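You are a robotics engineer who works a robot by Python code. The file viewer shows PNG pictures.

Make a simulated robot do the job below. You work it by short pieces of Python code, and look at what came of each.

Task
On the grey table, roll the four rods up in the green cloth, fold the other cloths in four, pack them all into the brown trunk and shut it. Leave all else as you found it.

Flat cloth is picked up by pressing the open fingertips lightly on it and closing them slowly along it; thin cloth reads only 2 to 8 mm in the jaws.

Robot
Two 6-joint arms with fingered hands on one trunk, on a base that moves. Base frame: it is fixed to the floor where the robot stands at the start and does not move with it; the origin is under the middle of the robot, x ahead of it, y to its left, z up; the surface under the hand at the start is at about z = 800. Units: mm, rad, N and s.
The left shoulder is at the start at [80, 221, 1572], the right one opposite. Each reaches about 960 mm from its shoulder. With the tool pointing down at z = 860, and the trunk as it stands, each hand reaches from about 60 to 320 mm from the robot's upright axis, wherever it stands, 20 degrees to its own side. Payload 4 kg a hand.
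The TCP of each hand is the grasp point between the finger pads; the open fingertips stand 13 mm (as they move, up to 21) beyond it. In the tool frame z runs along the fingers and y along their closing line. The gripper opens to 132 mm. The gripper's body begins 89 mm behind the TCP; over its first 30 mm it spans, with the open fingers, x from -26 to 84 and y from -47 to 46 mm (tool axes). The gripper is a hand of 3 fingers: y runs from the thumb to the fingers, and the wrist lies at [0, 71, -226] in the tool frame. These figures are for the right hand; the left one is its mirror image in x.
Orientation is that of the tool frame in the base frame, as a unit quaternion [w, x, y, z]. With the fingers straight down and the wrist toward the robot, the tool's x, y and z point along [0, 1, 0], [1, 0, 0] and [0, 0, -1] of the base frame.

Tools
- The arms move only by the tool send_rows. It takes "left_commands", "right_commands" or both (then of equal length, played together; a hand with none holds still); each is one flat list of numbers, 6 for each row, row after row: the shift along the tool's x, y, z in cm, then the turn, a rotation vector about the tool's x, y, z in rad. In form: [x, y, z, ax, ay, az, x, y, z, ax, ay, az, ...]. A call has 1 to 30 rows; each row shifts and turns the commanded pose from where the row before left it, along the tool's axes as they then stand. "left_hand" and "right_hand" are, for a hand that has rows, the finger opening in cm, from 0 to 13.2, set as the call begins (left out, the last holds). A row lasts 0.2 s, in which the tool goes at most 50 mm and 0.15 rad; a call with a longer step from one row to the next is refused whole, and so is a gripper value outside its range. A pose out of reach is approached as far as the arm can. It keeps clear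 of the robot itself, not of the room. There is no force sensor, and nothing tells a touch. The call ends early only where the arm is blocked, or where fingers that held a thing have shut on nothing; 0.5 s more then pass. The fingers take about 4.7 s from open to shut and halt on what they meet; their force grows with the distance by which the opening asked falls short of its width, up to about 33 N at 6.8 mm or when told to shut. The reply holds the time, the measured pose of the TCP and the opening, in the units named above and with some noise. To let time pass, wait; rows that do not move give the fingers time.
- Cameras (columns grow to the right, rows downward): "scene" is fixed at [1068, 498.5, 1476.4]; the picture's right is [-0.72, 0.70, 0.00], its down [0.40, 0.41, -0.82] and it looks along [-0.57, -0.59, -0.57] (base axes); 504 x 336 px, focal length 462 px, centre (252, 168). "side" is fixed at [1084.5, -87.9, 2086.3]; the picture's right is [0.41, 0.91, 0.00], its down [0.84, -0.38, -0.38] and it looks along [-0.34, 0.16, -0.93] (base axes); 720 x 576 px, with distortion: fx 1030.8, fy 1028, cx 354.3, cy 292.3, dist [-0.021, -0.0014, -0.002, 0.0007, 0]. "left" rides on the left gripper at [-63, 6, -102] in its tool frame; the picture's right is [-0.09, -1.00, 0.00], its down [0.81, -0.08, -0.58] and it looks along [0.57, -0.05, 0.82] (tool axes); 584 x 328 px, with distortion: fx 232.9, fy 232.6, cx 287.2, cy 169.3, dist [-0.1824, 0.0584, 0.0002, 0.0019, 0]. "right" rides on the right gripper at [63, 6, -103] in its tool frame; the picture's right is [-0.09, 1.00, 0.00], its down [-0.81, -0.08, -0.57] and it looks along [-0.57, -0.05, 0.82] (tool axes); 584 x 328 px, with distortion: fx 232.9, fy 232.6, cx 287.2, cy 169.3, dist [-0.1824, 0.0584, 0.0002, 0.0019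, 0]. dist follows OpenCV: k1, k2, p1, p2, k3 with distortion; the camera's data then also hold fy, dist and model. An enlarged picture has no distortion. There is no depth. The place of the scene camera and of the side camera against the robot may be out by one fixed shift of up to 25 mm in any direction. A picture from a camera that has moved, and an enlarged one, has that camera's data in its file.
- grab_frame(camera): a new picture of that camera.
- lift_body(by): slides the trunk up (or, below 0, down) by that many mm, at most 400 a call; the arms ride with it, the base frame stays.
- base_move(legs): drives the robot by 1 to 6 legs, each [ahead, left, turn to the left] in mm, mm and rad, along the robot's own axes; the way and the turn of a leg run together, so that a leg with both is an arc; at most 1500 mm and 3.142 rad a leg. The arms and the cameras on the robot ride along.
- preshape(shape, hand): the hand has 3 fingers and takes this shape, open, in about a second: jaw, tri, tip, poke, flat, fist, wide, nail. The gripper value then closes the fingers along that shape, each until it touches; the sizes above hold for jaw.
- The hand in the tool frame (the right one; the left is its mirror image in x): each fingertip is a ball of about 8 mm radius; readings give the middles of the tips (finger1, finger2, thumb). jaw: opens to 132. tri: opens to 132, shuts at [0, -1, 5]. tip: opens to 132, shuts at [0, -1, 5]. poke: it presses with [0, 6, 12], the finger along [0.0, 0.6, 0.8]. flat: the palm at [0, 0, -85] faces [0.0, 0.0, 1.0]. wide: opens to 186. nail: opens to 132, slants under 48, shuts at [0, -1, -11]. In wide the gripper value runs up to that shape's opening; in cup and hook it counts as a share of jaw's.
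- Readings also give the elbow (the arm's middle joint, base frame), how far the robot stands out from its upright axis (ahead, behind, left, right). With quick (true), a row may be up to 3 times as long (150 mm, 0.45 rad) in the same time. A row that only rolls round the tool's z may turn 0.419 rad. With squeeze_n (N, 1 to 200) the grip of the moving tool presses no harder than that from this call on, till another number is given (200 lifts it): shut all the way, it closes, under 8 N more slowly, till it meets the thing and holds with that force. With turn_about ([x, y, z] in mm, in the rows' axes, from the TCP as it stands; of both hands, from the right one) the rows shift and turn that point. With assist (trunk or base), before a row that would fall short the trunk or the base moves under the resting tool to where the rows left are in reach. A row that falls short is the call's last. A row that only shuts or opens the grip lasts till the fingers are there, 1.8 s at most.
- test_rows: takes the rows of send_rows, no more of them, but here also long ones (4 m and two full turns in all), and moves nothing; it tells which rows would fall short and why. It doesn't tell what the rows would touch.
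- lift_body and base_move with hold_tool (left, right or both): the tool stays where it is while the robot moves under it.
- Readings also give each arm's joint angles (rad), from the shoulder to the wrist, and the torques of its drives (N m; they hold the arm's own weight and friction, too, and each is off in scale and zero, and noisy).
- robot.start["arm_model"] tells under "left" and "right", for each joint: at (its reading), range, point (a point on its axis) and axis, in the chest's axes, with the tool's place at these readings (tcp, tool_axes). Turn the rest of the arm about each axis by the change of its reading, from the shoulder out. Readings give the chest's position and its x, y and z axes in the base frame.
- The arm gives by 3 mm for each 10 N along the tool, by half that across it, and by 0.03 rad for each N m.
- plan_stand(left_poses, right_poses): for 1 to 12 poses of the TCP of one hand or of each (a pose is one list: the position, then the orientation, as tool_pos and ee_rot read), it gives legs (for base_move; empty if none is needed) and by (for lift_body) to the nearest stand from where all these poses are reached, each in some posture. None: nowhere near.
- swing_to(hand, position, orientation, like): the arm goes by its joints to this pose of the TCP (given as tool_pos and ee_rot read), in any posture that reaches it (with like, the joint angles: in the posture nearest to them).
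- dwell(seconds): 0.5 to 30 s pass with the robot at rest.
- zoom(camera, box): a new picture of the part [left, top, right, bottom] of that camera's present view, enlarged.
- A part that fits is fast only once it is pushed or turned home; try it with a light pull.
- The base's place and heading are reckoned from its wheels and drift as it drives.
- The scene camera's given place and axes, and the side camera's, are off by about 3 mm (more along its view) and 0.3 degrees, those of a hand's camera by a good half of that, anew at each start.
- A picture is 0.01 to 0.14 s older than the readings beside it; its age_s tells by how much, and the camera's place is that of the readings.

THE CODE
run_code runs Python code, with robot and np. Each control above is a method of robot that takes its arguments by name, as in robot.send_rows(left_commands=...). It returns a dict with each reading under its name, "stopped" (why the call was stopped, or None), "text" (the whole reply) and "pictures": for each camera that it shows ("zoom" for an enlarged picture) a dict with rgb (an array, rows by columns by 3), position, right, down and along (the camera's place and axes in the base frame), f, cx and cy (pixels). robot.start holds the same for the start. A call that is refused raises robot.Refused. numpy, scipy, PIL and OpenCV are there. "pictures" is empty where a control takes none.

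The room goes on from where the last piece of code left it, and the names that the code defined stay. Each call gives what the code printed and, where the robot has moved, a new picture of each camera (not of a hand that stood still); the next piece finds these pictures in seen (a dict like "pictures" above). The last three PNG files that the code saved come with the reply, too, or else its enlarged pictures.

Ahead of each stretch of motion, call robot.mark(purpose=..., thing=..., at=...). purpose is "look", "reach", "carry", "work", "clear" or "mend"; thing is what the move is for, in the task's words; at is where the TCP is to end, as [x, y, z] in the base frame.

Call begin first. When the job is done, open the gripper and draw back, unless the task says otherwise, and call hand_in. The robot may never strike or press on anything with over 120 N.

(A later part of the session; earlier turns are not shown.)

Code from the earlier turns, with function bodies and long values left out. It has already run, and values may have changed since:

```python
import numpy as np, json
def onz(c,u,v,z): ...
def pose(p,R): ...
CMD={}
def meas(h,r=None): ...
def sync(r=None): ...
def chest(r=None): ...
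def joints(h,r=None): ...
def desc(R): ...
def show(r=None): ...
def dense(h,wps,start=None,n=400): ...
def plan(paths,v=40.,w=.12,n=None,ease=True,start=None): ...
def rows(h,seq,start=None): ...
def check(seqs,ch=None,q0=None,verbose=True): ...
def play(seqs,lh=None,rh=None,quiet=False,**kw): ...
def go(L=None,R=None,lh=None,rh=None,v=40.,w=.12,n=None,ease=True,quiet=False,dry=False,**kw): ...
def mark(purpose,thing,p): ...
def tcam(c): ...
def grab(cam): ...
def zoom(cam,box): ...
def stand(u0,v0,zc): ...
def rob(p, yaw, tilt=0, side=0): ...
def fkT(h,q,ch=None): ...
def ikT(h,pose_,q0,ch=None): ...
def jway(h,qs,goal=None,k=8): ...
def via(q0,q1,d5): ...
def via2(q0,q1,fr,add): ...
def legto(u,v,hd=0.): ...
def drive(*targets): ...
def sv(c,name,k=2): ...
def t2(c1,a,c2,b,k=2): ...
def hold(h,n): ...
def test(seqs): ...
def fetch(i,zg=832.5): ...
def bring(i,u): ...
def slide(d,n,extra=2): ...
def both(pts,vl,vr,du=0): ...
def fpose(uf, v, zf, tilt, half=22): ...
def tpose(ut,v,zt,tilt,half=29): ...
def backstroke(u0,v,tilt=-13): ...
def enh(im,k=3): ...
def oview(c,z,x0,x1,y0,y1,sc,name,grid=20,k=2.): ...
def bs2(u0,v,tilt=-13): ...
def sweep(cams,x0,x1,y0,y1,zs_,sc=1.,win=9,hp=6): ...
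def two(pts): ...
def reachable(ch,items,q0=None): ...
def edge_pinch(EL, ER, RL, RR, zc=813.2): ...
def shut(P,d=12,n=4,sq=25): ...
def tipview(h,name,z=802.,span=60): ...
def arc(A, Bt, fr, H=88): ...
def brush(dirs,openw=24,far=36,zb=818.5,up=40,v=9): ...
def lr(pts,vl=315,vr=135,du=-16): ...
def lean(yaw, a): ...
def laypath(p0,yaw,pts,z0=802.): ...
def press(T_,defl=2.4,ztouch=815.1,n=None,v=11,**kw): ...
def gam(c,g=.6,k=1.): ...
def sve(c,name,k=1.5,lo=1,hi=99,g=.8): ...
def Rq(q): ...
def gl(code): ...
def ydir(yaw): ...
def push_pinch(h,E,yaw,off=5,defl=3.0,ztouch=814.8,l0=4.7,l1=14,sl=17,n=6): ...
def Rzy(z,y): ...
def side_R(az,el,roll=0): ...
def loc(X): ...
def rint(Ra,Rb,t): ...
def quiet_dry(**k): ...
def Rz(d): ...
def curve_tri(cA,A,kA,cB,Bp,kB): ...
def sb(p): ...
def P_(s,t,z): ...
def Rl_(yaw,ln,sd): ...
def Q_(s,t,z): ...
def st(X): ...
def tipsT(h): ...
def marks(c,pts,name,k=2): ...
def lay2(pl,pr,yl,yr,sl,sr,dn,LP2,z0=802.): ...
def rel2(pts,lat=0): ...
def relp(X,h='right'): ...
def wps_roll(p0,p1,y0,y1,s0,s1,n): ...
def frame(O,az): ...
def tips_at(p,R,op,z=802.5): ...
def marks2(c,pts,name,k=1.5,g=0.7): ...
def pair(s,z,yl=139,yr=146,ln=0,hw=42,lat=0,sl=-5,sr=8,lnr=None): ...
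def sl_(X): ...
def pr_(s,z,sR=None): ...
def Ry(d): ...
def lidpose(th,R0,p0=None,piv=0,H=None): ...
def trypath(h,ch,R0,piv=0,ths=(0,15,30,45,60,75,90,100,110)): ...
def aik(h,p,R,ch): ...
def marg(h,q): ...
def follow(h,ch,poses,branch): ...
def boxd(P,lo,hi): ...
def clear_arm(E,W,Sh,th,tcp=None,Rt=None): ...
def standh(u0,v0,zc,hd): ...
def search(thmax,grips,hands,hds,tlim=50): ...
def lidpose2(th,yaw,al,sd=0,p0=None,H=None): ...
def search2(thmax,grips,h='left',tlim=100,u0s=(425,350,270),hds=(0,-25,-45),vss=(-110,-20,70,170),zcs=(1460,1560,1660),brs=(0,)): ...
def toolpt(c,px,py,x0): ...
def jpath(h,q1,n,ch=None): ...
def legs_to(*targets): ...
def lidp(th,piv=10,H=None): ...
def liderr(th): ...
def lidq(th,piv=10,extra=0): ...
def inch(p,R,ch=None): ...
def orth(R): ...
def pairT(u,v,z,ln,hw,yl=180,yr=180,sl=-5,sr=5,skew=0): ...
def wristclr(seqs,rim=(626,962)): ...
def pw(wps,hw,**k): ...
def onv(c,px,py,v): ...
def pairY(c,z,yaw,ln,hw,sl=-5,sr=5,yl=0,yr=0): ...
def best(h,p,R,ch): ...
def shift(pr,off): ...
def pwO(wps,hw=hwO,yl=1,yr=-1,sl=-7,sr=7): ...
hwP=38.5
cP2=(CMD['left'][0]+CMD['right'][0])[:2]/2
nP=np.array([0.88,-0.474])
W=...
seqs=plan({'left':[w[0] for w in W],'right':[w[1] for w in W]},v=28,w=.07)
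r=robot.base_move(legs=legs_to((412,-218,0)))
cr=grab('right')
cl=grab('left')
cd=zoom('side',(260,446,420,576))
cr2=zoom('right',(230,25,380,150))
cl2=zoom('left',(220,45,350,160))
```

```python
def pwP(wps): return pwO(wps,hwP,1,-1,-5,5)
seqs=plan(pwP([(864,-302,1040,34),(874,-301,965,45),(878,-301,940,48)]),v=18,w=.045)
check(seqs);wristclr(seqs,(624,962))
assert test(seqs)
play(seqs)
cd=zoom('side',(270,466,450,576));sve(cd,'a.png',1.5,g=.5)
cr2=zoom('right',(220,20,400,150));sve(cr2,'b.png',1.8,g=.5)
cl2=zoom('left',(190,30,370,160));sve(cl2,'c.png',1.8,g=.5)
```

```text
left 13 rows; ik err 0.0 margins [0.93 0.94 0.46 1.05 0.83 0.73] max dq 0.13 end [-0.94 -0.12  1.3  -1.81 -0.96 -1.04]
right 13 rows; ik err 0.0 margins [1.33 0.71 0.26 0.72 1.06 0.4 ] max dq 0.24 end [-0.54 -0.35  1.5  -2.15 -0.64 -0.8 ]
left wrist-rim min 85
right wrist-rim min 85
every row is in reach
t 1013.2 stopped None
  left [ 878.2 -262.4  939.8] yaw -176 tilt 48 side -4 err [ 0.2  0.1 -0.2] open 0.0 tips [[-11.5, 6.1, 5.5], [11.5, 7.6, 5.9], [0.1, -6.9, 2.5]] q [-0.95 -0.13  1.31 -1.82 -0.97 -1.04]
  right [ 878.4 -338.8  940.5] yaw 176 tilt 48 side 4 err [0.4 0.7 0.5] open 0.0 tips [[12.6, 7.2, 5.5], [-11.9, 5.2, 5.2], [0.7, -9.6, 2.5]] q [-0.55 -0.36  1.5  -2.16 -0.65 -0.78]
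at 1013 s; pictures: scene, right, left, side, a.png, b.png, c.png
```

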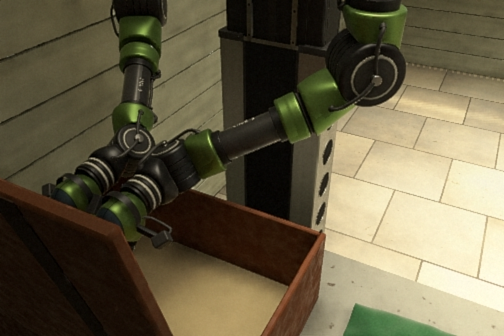

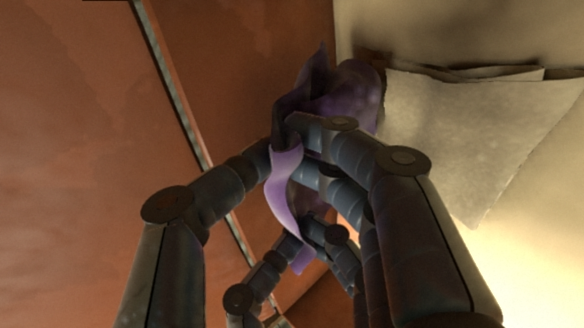

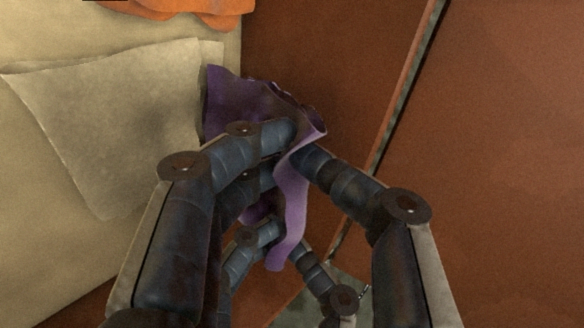

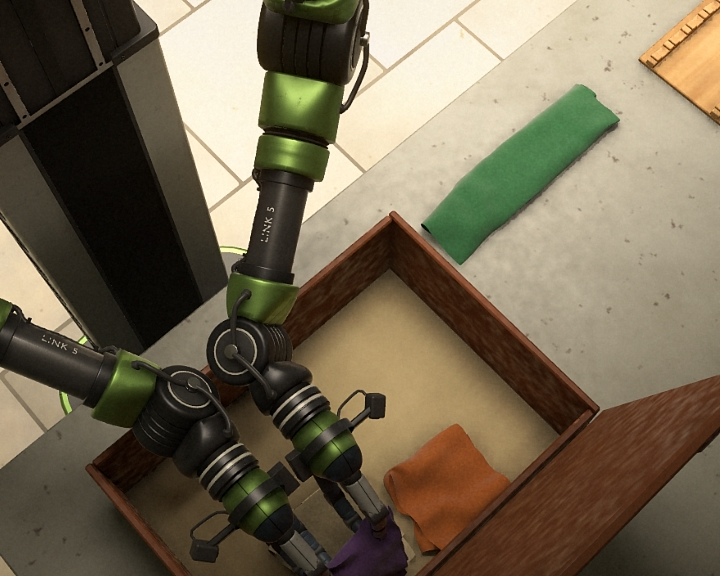

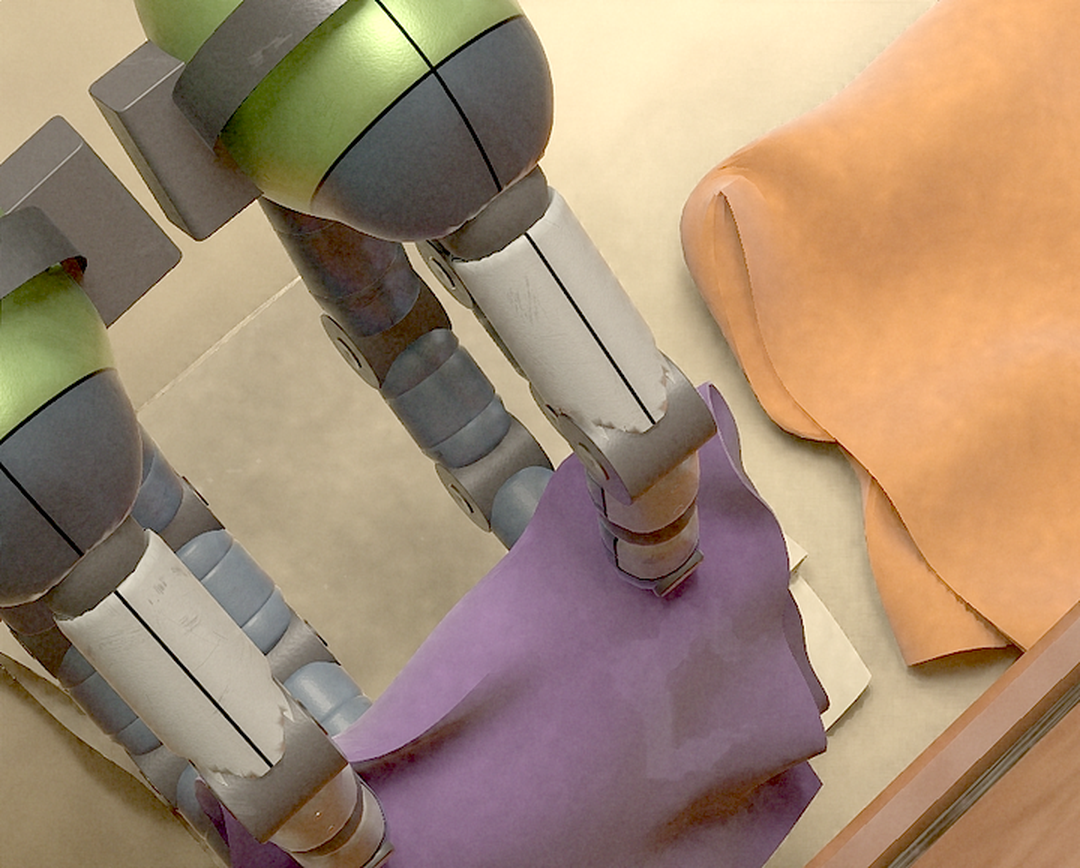

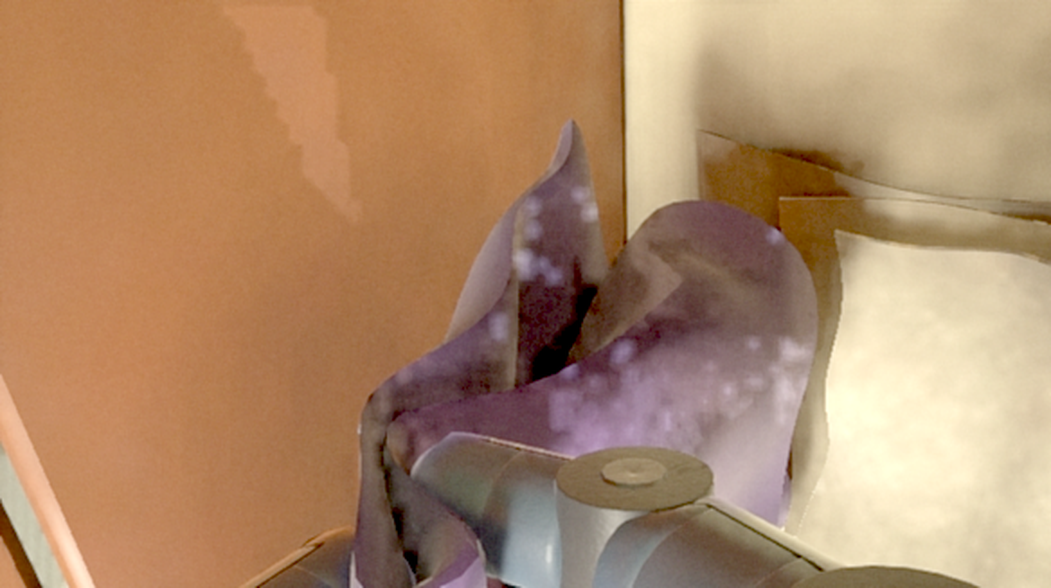

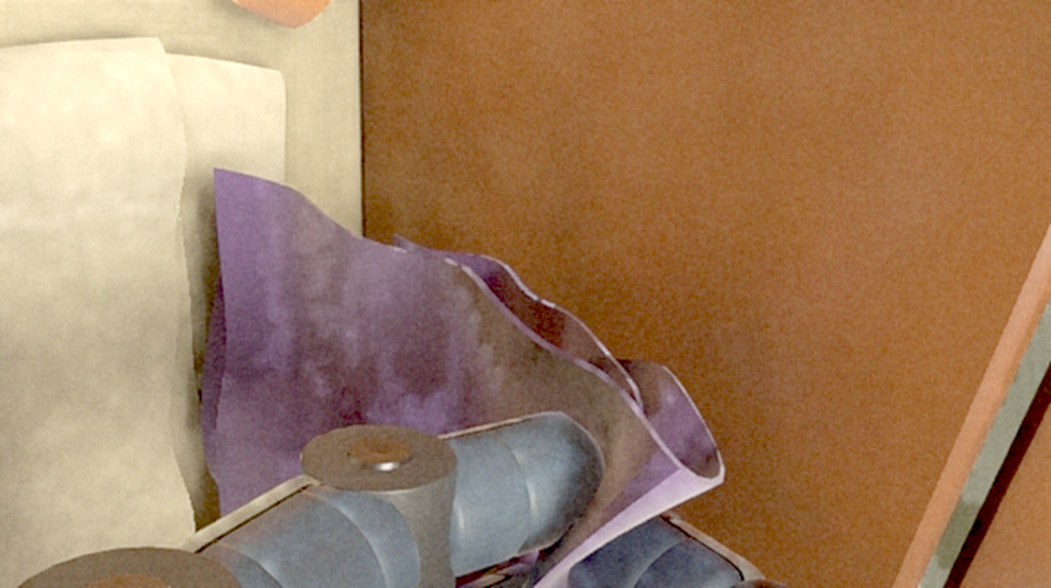

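```python
seqs=plan(pwP([(890,-301,916,50),(878,-301,897,46),(858,-301,880,39)]),v=9,w=.035)
check(seqs);wristclr(seqs,(624,962))
assert test(seqs)
play(seqs)
cd=zoom('side',(270,466,450,576));sve(cd,'a.png',1.5,g=.5)
cr2=zoom('right',(200,20,400,160));sve(cr2,'b.png',1.8,g=.5)
cl2=zoom('left',(200,40,380,160));sve(cl2,'c.png',1.8,g=.5)
```

```text
left 11 rows; ik err 0.0 margins [0.92 1.04 1.08 0.93 1.02 1.98] max dq 0.06 end [-0.95 -0.08  1.17 -1.71 -0.91 -1.02]
right 11 rows; ik err 0.0 margins [1.34 0.81 1.09 0.55 1.31 2.18] max dq 0.05 end [-0.53 -0.32  1.38 -2.06 -0.57 -0.82]
left wrist-rim min 58
right wrist-rim min 58
every row is in reach
t 1016.0 stopped None
  left [ 858.3 -262.3  879.7] yaw -177 tilt 39 side -4 err [ 0.3  0.2 -0.3] open 0.0 tips [[-11.5, 6.1, 5.5], [11.5, 7.6, 5.9], [0.1, -6.9, 2.5]] q [-0.96 -0.09  1.18 -1.71 -0.92 -1.02]
  right [ 858.8 -339.3  879.7] yaw 177 tilt 39 side 4 err [ 0.8  0.2 -0.3] open 0.0 tips [[12.6, 7.2, 5.5], [-11.9, 5.2, 5.2], [0.7, -9.6, 2.5]] q [-0.55 -0.32  1.38 -2.06 -0.59 -0.82]
at 1016 s; pictures: scene, right, left, side, a.png, b.png, c.png
```

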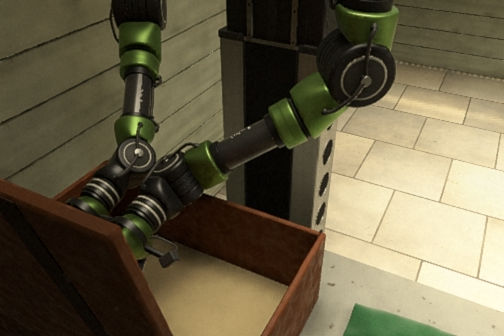

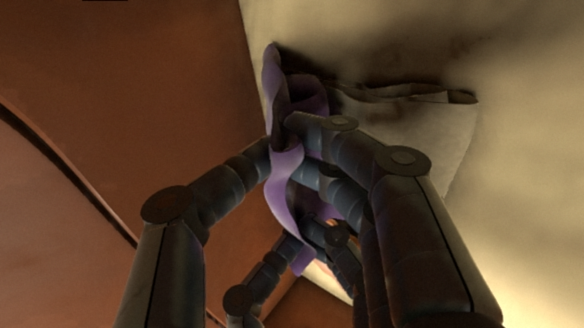

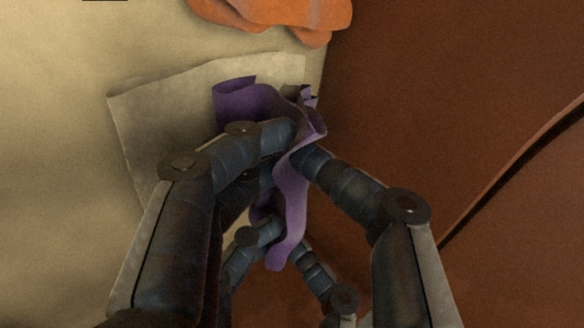

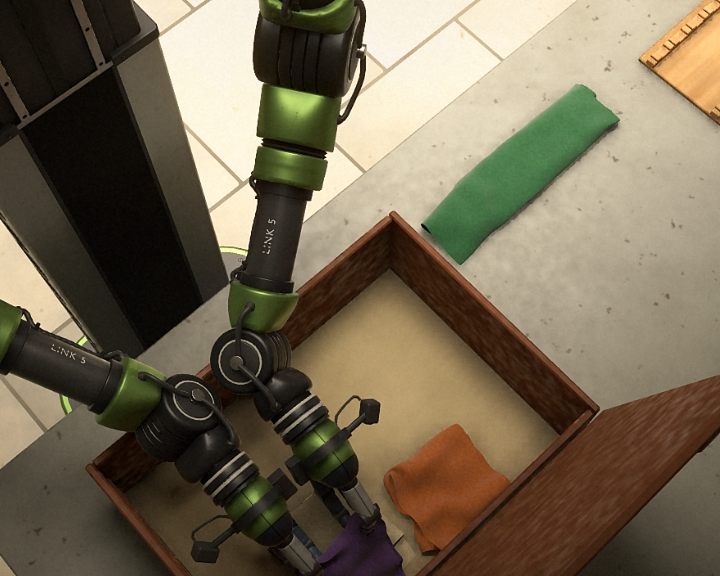

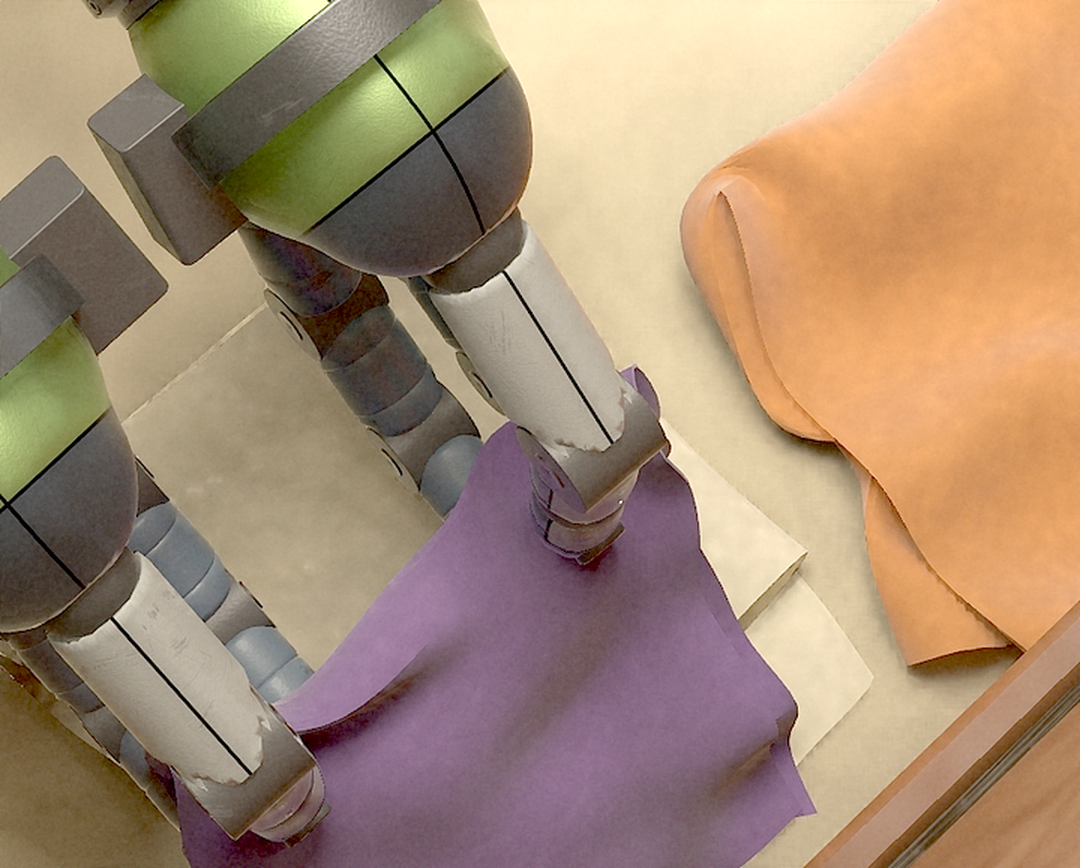

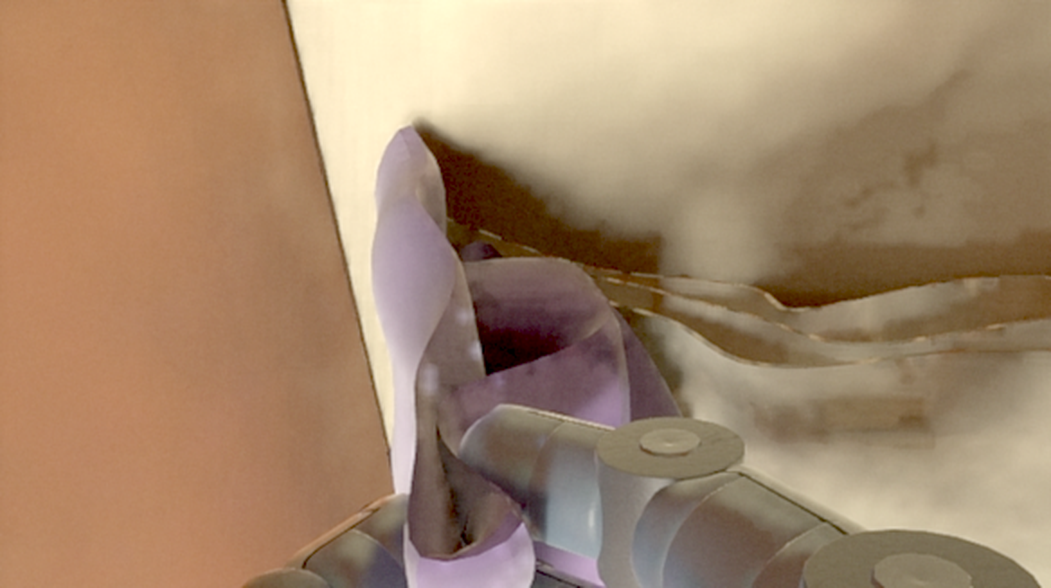

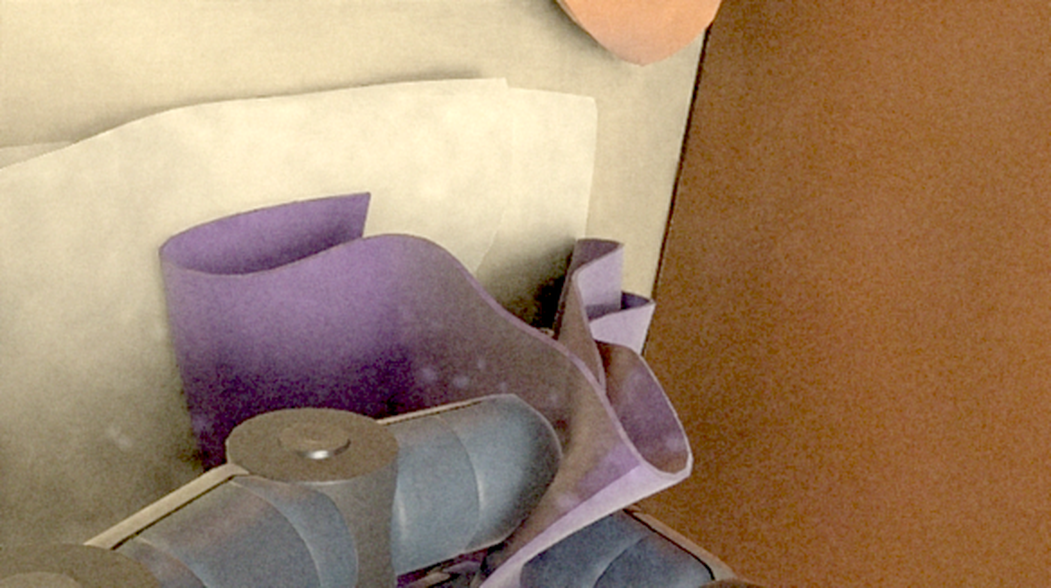

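```python
k=1.8
print('L1 corner',onz(cl2,370/k,193/k,822).round(0),'belly',onz(cl2,160/k,250/k,828).round(0))
print('others',[onz(cl2,x/k,y/k,z).round(0) for x,y,z in ((580,240,820),(622,243,830),(653,303,830))])
print('right: upper tube',[onz(cr2,408/k,126/k,z).round(0) for z in (815,825)],'lower',onz(cr2,480/k,245/k,820).round(0),onz(cr2,600/k,285/k,828).round(0))
cl3=zoom('left',(275,70,345,145));sve(cl3,'c.png',1.8,g=.5)
cr3=zoom('right',(260,60,370,240));sve(cr3,'b.png',2.2,g=.45)
cd=zoom('side',(360,526,430,576));sve(cd,'a.png',1.3,g=.5)
```

```text
L1 corner [ 874. -239.  822.] belly [ 840. -241.  828.]
others [array([ 918., -251.,  820.]), array([ 918., -248.,  830.]), array([ 929., -260.,  830.])]
right: upper tube [array([ 918., -381.,  815.]), array([ 909., -383.,  825.])] lower [ 900. -363.  820.] [ 869. -361.  828.]
at 1016 s; pictures: c.png, b.png, a.png
```

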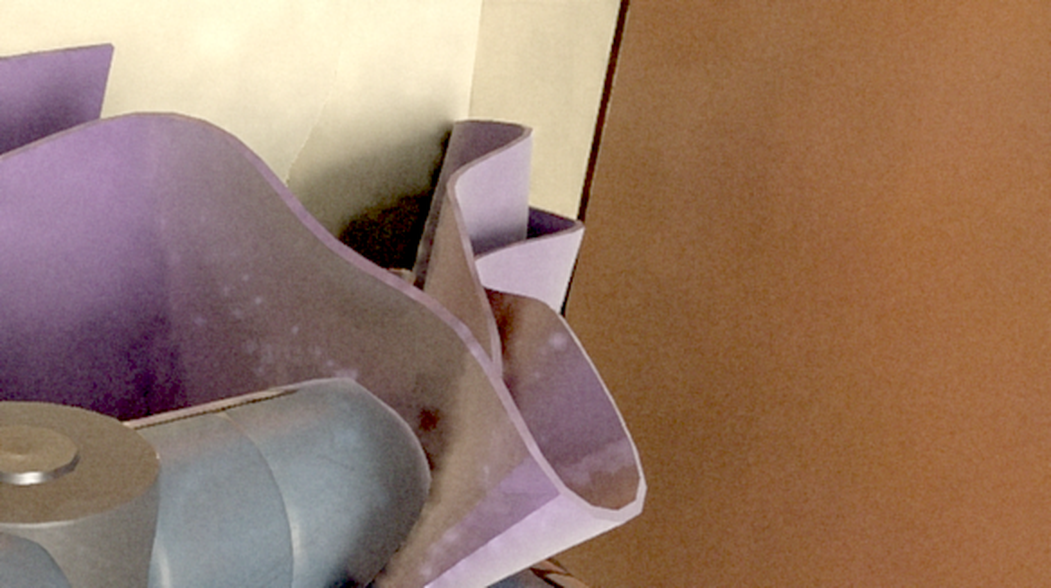

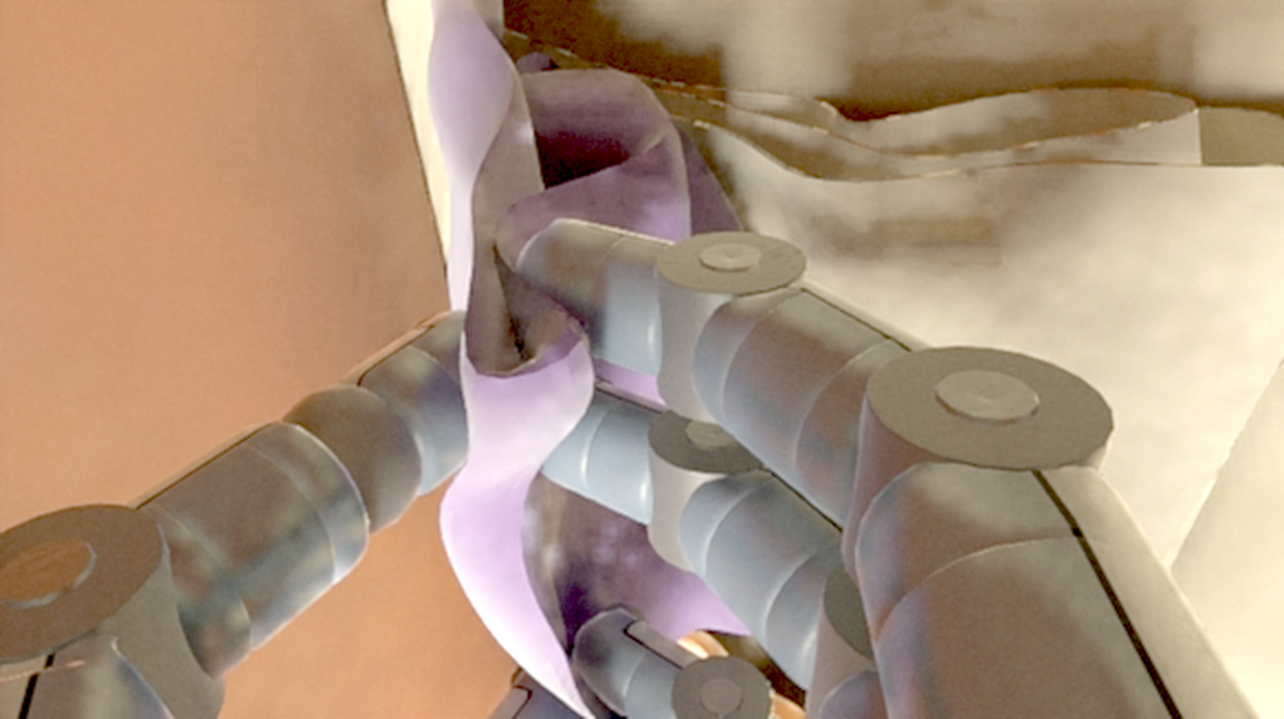

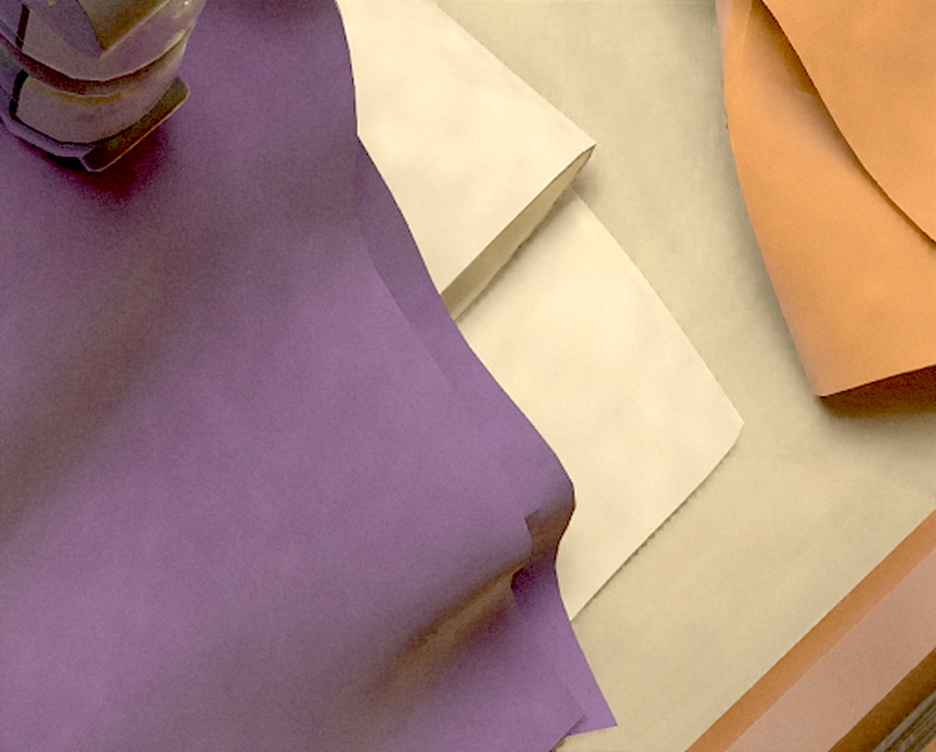

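```python
seqs=plan(pwP([(835,-301,881,33),(808,-301,876,26)]),v=9,w=.035)
wristclr(seqs,(624,962))
assert test(seqs)
play(seqs)
cd=zoom('side',(240,456,440,576));sve(cd,'a.png',1.5,g=.5)
cr2=zoom('right',(170,20,400,170));sve(cr2,'b.png',1.8,g=.5)
cl2=zoom('left',(220,40,420,170));sve(cl2,'c.png',1.8,g=.5)
```

```text
left wrist-rim min 62
right wrist-rim min 62
every row is in reach
t 1018.7 stopped None
  left [ 808.  -262.4  875.8] yaw -178 tilt 26 side -4 err [ 0.   0.1 -0.2] open 0.0 tips [[-11.5, 6.1, 5.5], [11.5, 7.6, 5.9], [0.1, -6.9, 2.5]] q [-1.   -0.17  1.38 -1.32 -0.88 -1.35]
  right [ 808.9 -339.3  876. ] yaw 178 tilt 26 side 4 err [0.9 0.2 0. ] open 0.0 tips [[12.6, 7.2, 5.5], [-11.9, 5.2, 5.2], [0.7, -9.6, 2.5]] q [-0.58 -0.41  1.57 -1.47 -0.5  -1.36]
at 1019 s; pictures: scene, right, left, side, a.png, b.png, c.png
```

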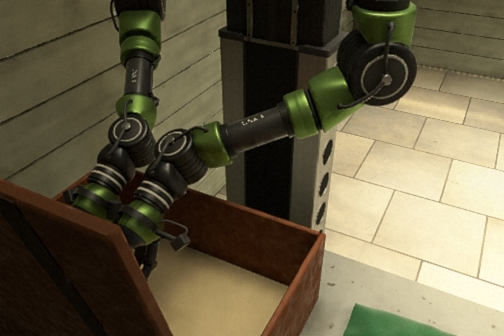

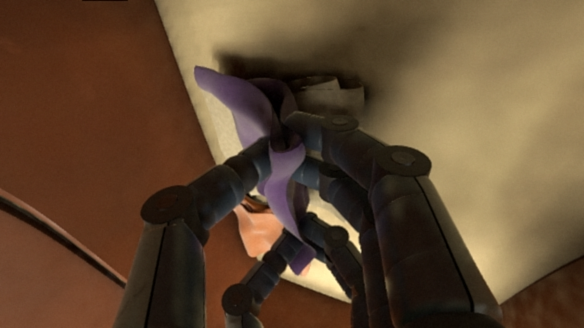

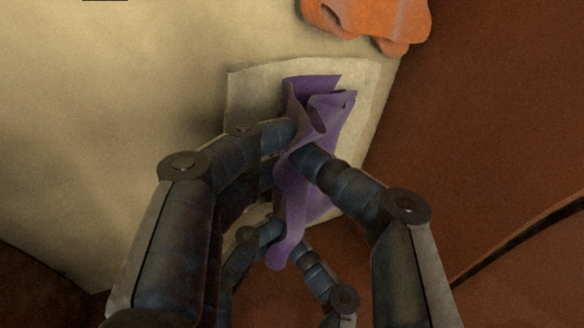

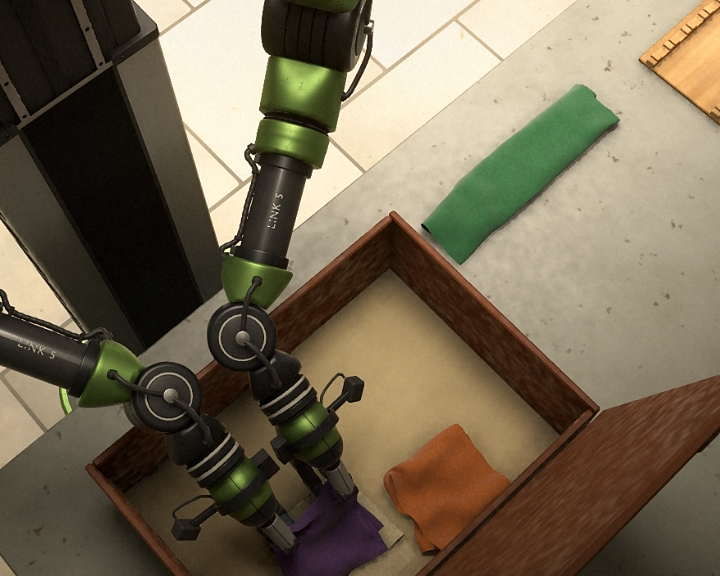

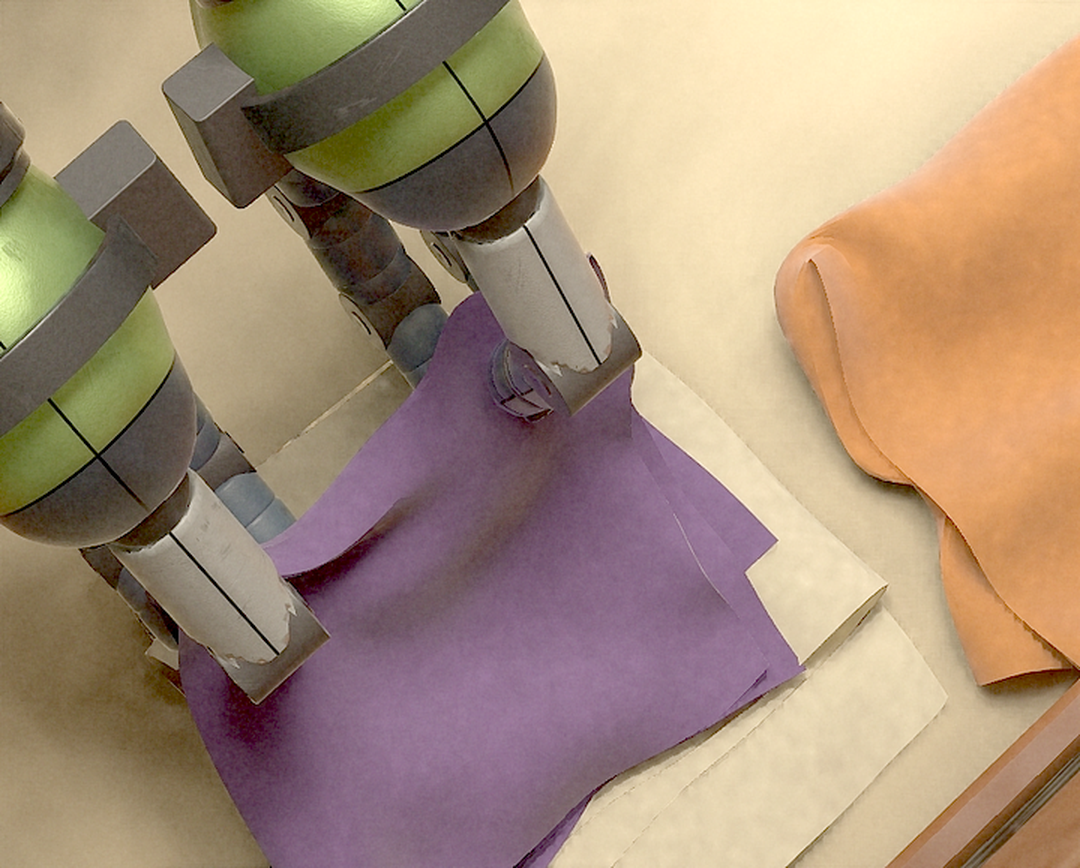

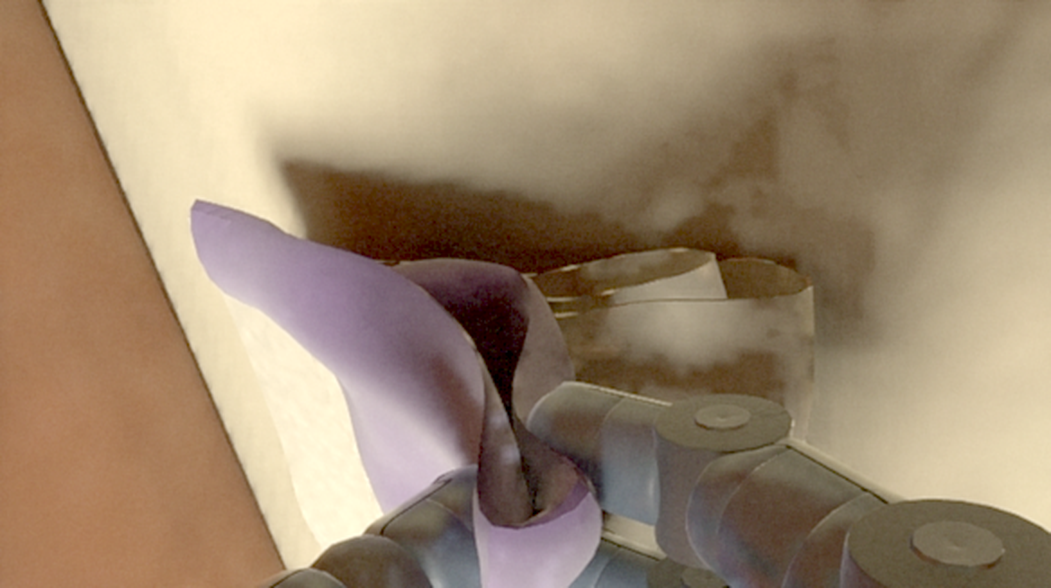

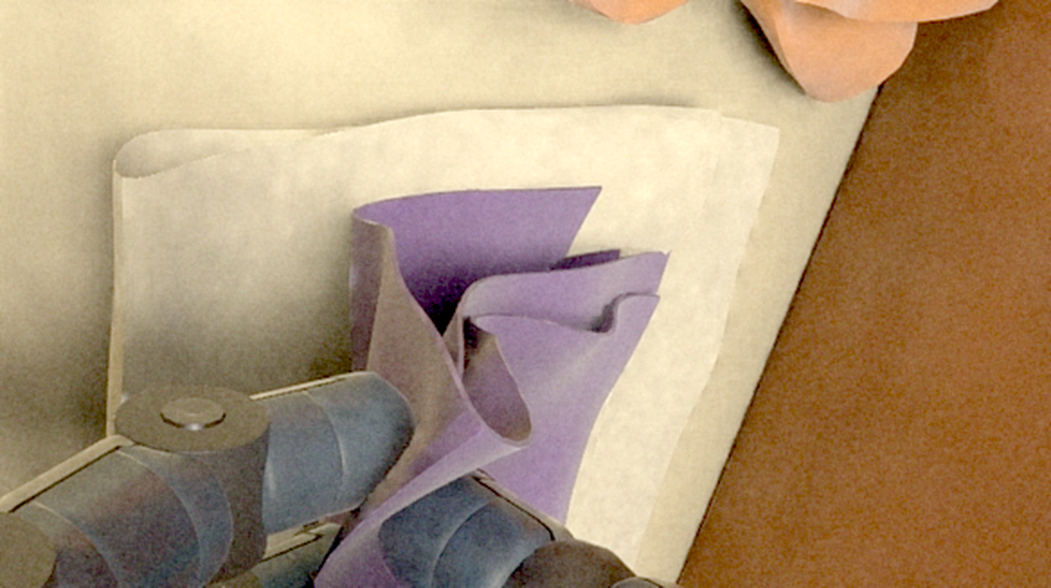

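```python
seqs=plan(pwP([(797,-301,859,21),(789,-301,843,16)]),v=8,w=.04)
wristclr(seqs,(624,962))
assert test(seqs)
play(seqs)
cd=zoom('side',(240,456,440,576));sve(cd,'a.png',1.5,g=.5)
cr2=zoom('right',(120,20,400,190));sve(cr2,'b.png',1.8,g=.5)
cl2=zoom('left',(220,40,450,190));sve(cl2,'c.png',1.8,g=.5)
```

```text
left wrist-rim min 85
right wrist-rim min 85
every row is in reach
t 1020.8 stopped None
  left [ 788.7 -262.1  842.1] yaw -178 tilt 16 side -5 err [-0.3  0.4 -0.9] open 0.0 tips [[-11.5, 6.1, 5.5], [11.5, 7.6, 5.9], [0.1, -6.9, 2.5]] q [-0.96 -0.14  1.33 -1.12 -0.82 -1.47]
  right [ 789.8 -338.9  843. ] yaw 178 tilt 16 side 5 err [0.8 0.6 0. ] open 0.0 tips [[12.6, 7.2, 5.5], [-11.9, 5.2, 5.2], [0.7, -9.6, 2.5]] q [-0.54 -0.38  1.52 -1.09 -0.45 -1.71]
at 1021 s; pictures: scene, right, left, side, a.png, b.png, c.png
```

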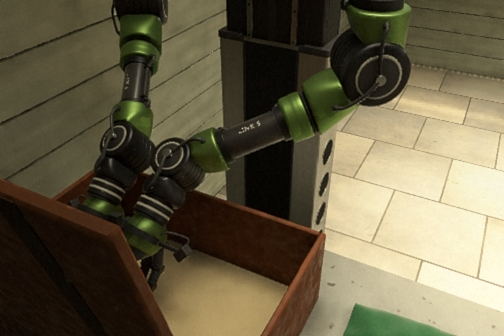

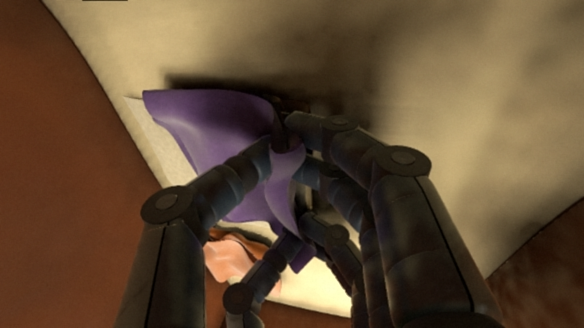

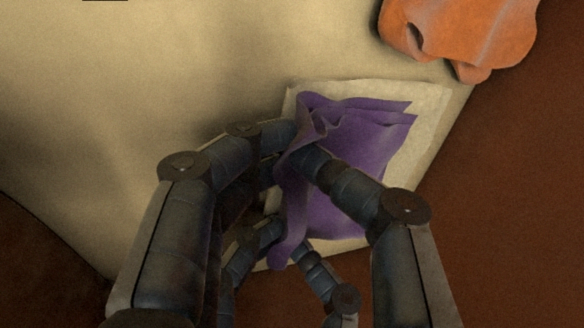

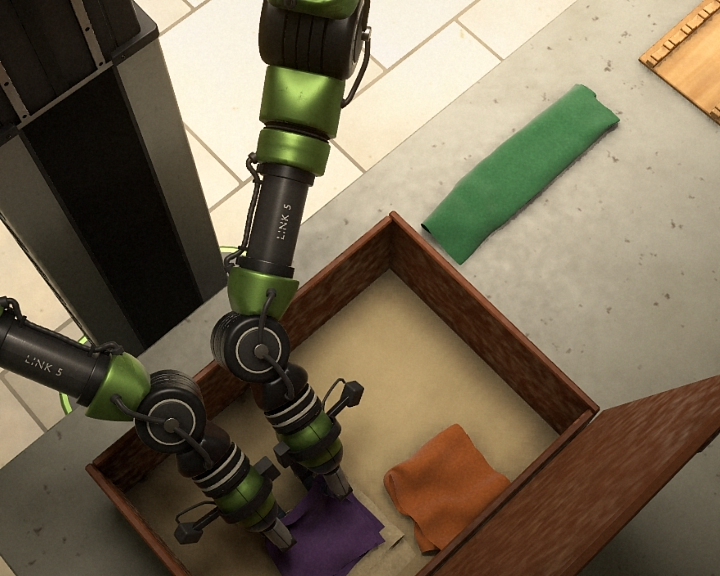

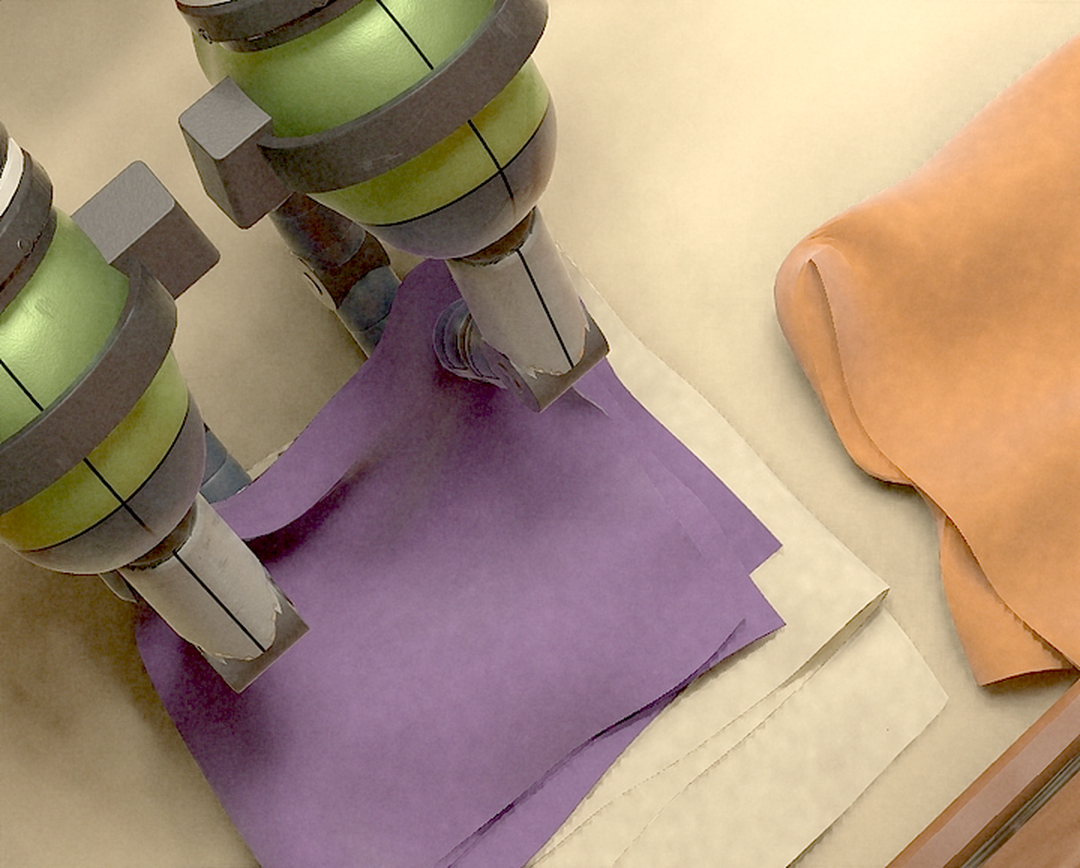

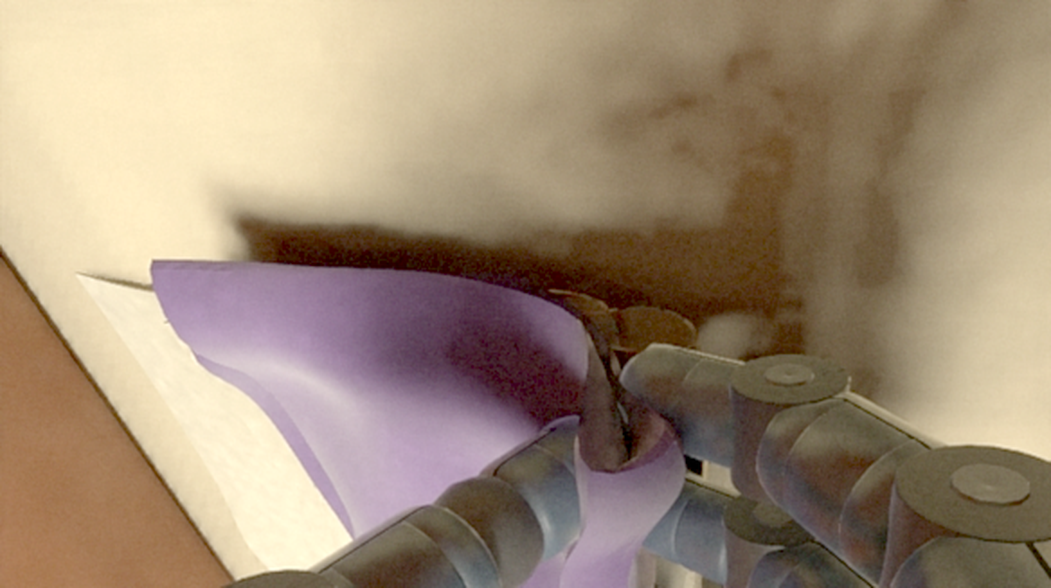

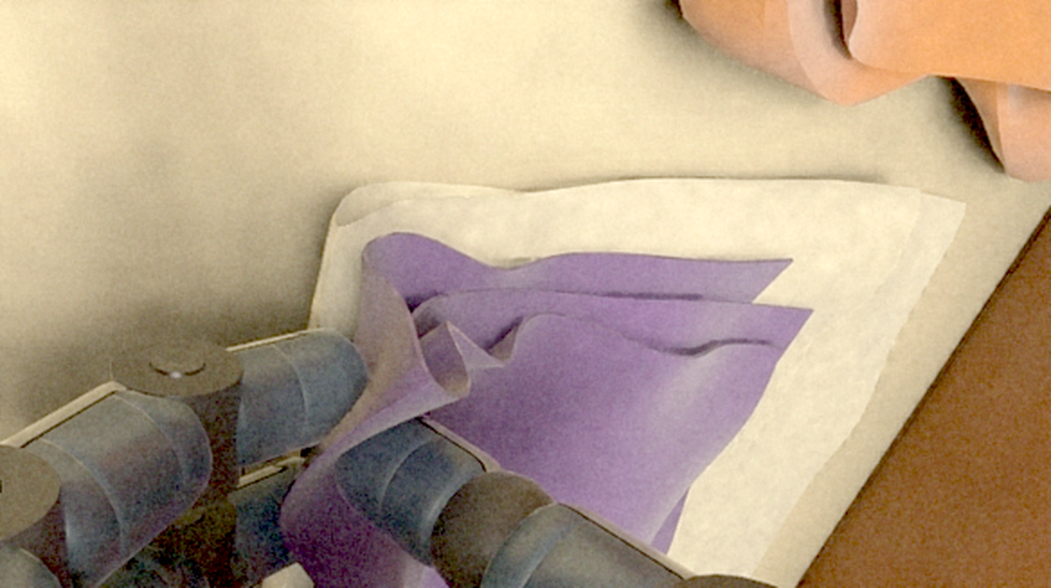

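```python
mark('clear','purple cloth',(725,-301,878))
seqs=plan(pwP([(777,-301,844,11)]),n=5,ease=False)
wristclr(seqs,(624,962));play(seqs,lh=26,rh=26,quiet=True)
seqs=plan(pwP([(760,-301,845,7),(740,-301,853,4),(728,-301,878,2)]),v=9,w=.04)
wristclr(seqs,(624,962))
assert test(seqs)
play(seqs)
cd=zoom('side',(230,456,430,576));sve(cd,'a.png',1.5,g=.5)
cr2=zoom('right',(60,20,360,240));sve(cr2,'b.png',1.8,g=.5)
cl2=zoom('left',(250,30,520,230));sve(cl2,'c.png',1.8,g=.5)
```

```text
left wrist-rim min 88
right wrist-rim min 88
left wrist-rim min 99
right wrist-rim min 99
every row is in reach
t 1024.9 stopped None
  left [ 727.7 -261.6  877.8] yaw -179 tilt 2 side -5 err [-0.3  0.9 -0.2] open 27.0 tips [[-11.8, 20.8, 5.0], [11.3, 20.3, 4.4], [0.2, -22.0, 4.9]] q [-0.98 -0.23  1.6  -0.69 -0.98 -1.83]
  right [ 728.5 -339.5  877.7] yaw 179 tilt 3 side 5 err [ 0.5 -0.  -0.3] open 26.2 tips [[12.1, 20.6, 5.0], [-11.2, 21.5, 3.9], [0.1, -23.2, 3.2]] q [-0.56 -0.47  1.78 -0.52 -0.69 -2.22]
at 1025 s; pictures: scene, right, left, side, a.png, b.png, c.png
```

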